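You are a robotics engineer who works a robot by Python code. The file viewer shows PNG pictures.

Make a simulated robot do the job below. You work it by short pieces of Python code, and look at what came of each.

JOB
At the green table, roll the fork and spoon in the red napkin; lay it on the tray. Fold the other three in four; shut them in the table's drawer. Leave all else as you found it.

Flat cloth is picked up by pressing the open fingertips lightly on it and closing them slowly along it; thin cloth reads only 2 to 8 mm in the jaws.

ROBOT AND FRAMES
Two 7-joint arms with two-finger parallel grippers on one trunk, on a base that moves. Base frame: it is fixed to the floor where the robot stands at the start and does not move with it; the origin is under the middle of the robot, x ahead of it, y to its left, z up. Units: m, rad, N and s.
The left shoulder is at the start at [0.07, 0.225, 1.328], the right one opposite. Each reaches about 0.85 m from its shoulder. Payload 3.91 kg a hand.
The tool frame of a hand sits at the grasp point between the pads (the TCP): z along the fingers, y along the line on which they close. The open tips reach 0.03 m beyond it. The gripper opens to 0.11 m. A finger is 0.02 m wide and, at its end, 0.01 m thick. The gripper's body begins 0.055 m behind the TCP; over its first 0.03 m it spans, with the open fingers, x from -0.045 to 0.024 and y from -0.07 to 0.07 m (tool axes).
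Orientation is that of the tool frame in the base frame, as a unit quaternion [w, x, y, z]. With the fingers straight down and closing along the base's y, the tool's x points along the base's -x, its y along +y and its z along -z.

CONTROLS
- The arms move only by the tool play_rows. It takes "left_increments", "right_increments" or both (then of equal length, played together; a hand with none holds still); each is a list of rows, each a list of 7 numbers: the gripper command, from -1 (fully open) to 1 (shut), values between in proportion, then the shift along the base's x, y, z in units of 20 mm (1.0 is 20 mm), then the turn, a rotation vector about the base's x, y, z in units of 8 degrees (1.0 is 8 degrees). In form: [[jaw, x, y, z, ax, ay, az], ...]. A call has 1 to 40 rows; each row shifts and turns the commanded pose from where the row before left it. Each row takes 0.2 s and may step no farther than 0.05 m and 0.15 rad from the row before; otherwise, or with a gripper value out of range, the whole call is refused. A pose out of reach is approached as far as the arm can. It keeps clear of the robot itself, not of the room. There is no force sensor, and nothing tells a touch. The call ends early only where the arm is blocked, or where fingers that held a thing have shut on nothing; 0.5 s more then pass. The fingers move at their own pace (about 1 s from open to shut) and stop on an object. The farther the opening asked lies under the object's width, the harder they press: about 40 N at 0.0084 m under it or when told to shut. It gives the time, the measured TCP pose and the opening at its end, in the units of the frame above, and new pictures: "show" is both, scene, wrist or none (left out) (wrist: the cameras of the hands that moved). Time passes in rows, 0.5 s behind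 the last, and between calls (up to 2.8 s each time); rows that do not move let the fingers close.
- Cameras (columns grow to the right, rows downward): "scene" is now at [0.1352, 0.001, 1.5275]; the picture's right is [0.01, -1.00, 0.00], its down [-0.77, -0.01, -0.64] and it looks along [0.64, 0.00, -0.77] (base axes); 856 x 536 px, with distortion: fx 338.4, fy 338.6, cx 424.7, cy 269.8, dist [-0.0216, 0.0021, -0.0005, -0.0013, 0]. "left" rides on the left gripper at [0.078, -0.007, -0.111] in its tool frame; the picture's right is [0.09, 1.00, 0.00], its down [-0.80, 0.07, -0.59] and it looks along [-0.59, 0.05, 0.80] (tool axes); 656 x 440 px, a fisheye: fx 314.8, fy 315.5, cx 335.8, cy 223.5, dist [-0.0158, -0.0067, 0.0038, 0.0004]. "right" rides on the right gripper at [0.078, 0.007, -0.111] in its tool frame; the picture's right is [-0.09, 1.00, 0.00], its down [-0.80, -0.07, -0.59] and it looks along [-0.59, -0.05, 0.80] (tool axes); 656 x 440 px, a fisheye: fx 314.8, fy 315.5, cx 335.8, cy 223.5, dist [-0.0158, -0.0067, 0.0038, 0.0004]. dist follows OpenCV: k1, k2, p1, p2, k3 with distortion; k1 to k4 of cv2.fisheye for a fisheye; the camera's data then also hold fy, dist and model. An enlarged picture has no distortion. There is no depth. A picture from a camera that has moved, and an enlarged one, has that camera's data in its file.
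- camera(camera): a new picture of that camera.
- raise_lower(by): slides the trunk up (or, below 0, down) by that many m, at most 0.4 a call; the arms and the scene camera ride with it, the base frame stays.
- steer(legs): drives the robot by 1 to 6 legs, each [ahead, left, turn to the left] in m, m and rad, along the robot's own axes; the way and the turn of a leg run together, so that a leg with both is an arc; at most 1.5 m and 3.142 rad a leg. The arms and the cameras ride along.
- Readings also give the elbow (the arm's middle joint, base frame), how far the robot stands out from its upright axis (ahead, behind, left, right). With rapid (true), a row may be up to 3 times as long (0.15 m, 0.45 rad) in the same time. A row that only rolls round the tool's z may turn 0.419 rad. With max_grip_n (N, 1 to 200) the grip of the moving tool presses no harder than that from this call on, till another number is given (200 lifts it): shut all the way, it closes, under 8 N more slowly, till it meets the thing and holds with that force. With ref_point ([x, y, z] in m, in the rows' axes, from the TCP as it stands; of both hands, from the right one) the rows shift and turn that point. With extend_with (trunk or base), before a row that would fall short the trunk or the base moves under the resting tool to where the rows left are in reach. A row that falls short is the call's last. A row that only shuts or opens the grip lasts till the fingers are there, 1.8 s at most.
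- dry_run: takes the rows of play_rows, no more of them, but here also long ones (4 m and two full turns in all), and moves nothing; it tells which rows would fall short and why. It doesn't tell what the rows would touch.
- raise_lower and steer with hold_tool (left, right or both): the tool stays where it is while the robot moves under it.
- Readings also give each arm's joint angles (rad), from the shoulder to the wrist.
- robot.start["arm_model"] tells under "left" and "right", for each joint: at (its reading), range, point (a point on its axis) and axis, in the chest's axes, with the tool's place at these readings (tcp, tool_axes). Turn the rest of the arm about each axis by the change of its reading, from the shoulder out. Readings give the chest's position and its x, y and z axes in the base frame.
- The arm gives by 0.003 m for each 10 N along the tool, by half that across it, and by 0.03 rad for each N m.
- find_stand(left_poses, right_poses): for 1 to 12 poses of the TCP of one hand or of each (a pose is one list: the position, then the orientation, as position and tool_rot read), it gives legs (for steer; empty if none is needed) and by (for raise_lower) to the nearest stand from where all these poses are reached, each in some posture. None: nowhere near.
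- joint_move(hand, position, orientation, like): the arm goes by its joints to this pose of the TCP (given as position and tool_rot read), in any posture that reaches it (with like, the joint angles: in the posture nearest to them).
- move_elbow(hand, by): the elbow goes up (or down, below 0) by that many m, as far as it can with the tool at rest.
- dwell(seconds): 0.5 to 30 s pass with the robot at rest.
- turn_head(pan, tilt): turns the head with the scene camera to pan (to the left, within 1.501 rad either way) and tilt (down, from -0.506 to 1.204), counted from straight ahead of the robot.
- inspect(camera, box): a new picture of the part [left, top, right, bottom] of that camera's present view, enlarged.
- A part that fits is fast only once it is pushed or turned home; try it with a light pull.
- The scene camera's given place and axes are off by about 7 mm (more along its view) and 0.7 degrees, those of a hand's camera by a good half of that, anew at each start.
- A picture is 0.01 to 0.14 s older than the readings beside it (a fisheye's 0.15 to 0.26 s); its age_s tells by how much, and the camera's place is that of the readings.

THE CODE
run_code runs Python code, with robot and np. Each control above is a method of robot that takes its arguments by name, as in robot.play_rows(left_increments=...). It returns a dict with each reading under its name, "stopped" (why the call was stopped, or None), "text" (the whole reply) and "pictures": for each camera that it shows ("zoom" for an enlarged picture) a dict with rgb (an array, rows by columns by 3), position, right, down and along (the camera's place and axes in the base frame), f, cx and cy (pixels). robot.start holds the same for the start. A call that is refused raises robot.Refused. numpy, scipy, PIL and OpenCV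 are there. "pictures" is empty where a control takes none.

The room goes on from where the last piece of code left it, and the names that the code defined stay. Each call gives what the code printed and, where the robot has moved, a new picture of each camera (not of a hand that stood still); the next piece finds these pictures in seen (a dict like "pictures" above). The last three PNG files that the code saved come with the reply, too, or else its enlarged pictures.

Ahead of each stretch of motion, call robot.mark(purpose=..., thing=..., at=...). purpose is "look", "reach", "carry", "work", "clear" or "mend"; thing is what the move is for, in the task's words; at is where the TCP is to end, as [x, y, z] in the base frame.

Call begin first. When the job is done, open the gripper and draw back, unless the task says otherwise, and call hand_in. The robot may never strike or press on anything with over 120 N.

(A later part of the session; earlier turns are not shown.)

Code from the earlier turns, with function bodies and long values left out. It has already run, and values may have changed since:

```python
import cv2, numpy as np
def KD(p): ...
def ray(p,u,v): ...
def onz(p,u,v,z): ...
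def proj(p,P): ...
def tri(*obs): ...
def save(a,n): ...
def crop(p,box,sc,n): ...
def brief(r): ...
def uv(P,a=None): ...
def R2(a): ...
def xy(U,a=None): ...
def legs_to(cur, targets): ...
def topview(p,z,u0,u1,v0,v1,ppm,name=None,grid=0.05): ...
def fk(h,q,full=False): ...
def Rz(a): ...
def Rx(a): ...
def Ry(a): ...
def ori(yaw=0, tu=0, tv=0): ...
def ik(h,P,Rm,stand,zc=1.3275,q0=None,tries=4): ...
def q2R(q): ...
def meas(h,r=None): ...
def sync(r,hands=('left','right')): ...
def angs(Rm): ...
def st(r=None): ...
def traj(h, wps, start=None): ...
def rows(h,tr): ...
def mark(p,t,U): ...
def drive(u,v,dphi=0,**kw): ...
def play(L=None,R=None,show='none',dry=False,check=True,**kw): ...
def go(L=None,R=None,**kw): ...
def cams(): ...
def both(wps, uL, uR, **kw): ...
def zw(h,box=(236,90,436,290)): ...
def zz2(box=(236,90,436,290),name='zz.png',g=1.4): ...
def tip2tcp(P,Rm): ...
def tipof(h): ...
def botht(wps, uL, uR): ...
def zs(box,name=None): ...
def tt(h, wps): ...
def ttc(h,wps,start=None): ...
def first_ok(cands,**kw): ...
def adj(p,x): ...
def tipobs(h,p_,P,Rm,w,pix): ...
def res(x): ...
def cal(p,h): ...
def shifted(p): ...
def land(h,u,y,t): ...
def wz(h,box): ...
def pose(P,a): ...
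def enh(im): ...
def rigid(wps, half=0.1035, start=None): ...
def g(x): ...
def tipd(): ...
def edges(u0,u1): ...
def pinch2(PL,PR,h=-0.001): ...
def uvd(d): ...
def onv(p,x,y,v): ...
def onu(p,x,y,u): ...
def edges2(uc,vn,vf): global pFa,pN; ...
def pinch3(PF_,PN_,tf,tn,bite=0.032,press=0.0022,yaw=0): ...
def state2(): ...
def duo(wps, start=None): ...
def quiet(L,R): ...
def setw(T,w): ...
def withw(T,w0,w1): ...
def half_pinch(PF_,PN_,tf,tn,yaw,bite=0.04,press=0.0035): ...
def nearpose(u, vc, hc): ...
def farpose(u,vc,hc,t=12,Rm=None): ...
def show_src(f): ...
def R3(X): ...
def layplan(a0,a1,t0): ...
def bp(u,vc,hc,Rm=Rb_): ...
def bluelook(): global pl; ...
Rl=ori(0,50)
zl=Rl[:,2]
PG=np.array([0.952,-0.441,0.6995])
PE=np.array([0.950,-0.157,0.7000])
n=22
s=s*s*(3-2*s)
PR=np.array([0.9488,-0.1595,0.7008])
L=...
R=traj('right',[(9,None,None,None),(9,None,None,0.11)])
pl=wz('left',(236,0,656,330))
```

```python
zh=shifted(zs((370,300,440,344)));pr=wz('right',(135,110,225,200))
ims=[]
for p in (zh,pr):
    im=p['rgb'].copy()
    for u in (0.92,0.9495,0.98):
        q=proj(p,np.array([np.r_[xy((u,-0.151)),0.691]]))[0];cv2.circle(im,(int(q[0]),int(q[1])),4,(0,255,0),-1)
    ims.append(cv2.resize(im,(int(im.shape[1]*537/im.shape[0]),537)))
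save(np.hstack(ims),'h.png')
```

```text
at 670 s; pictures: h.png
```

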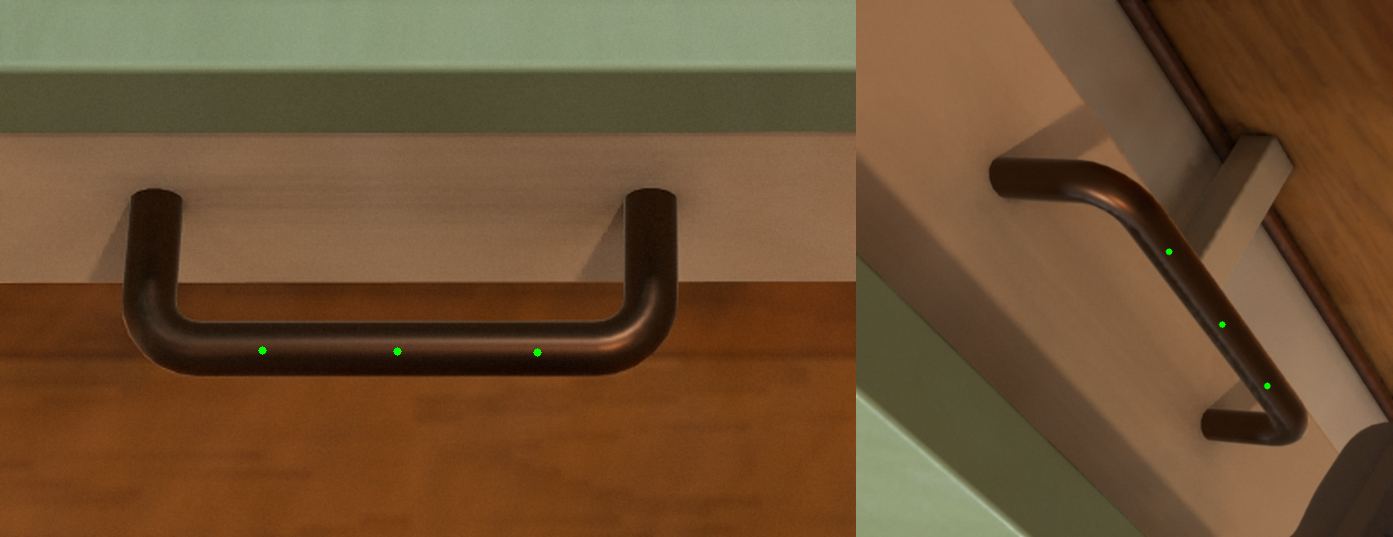

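Request:
hand_in()

```text
Handed in.
```

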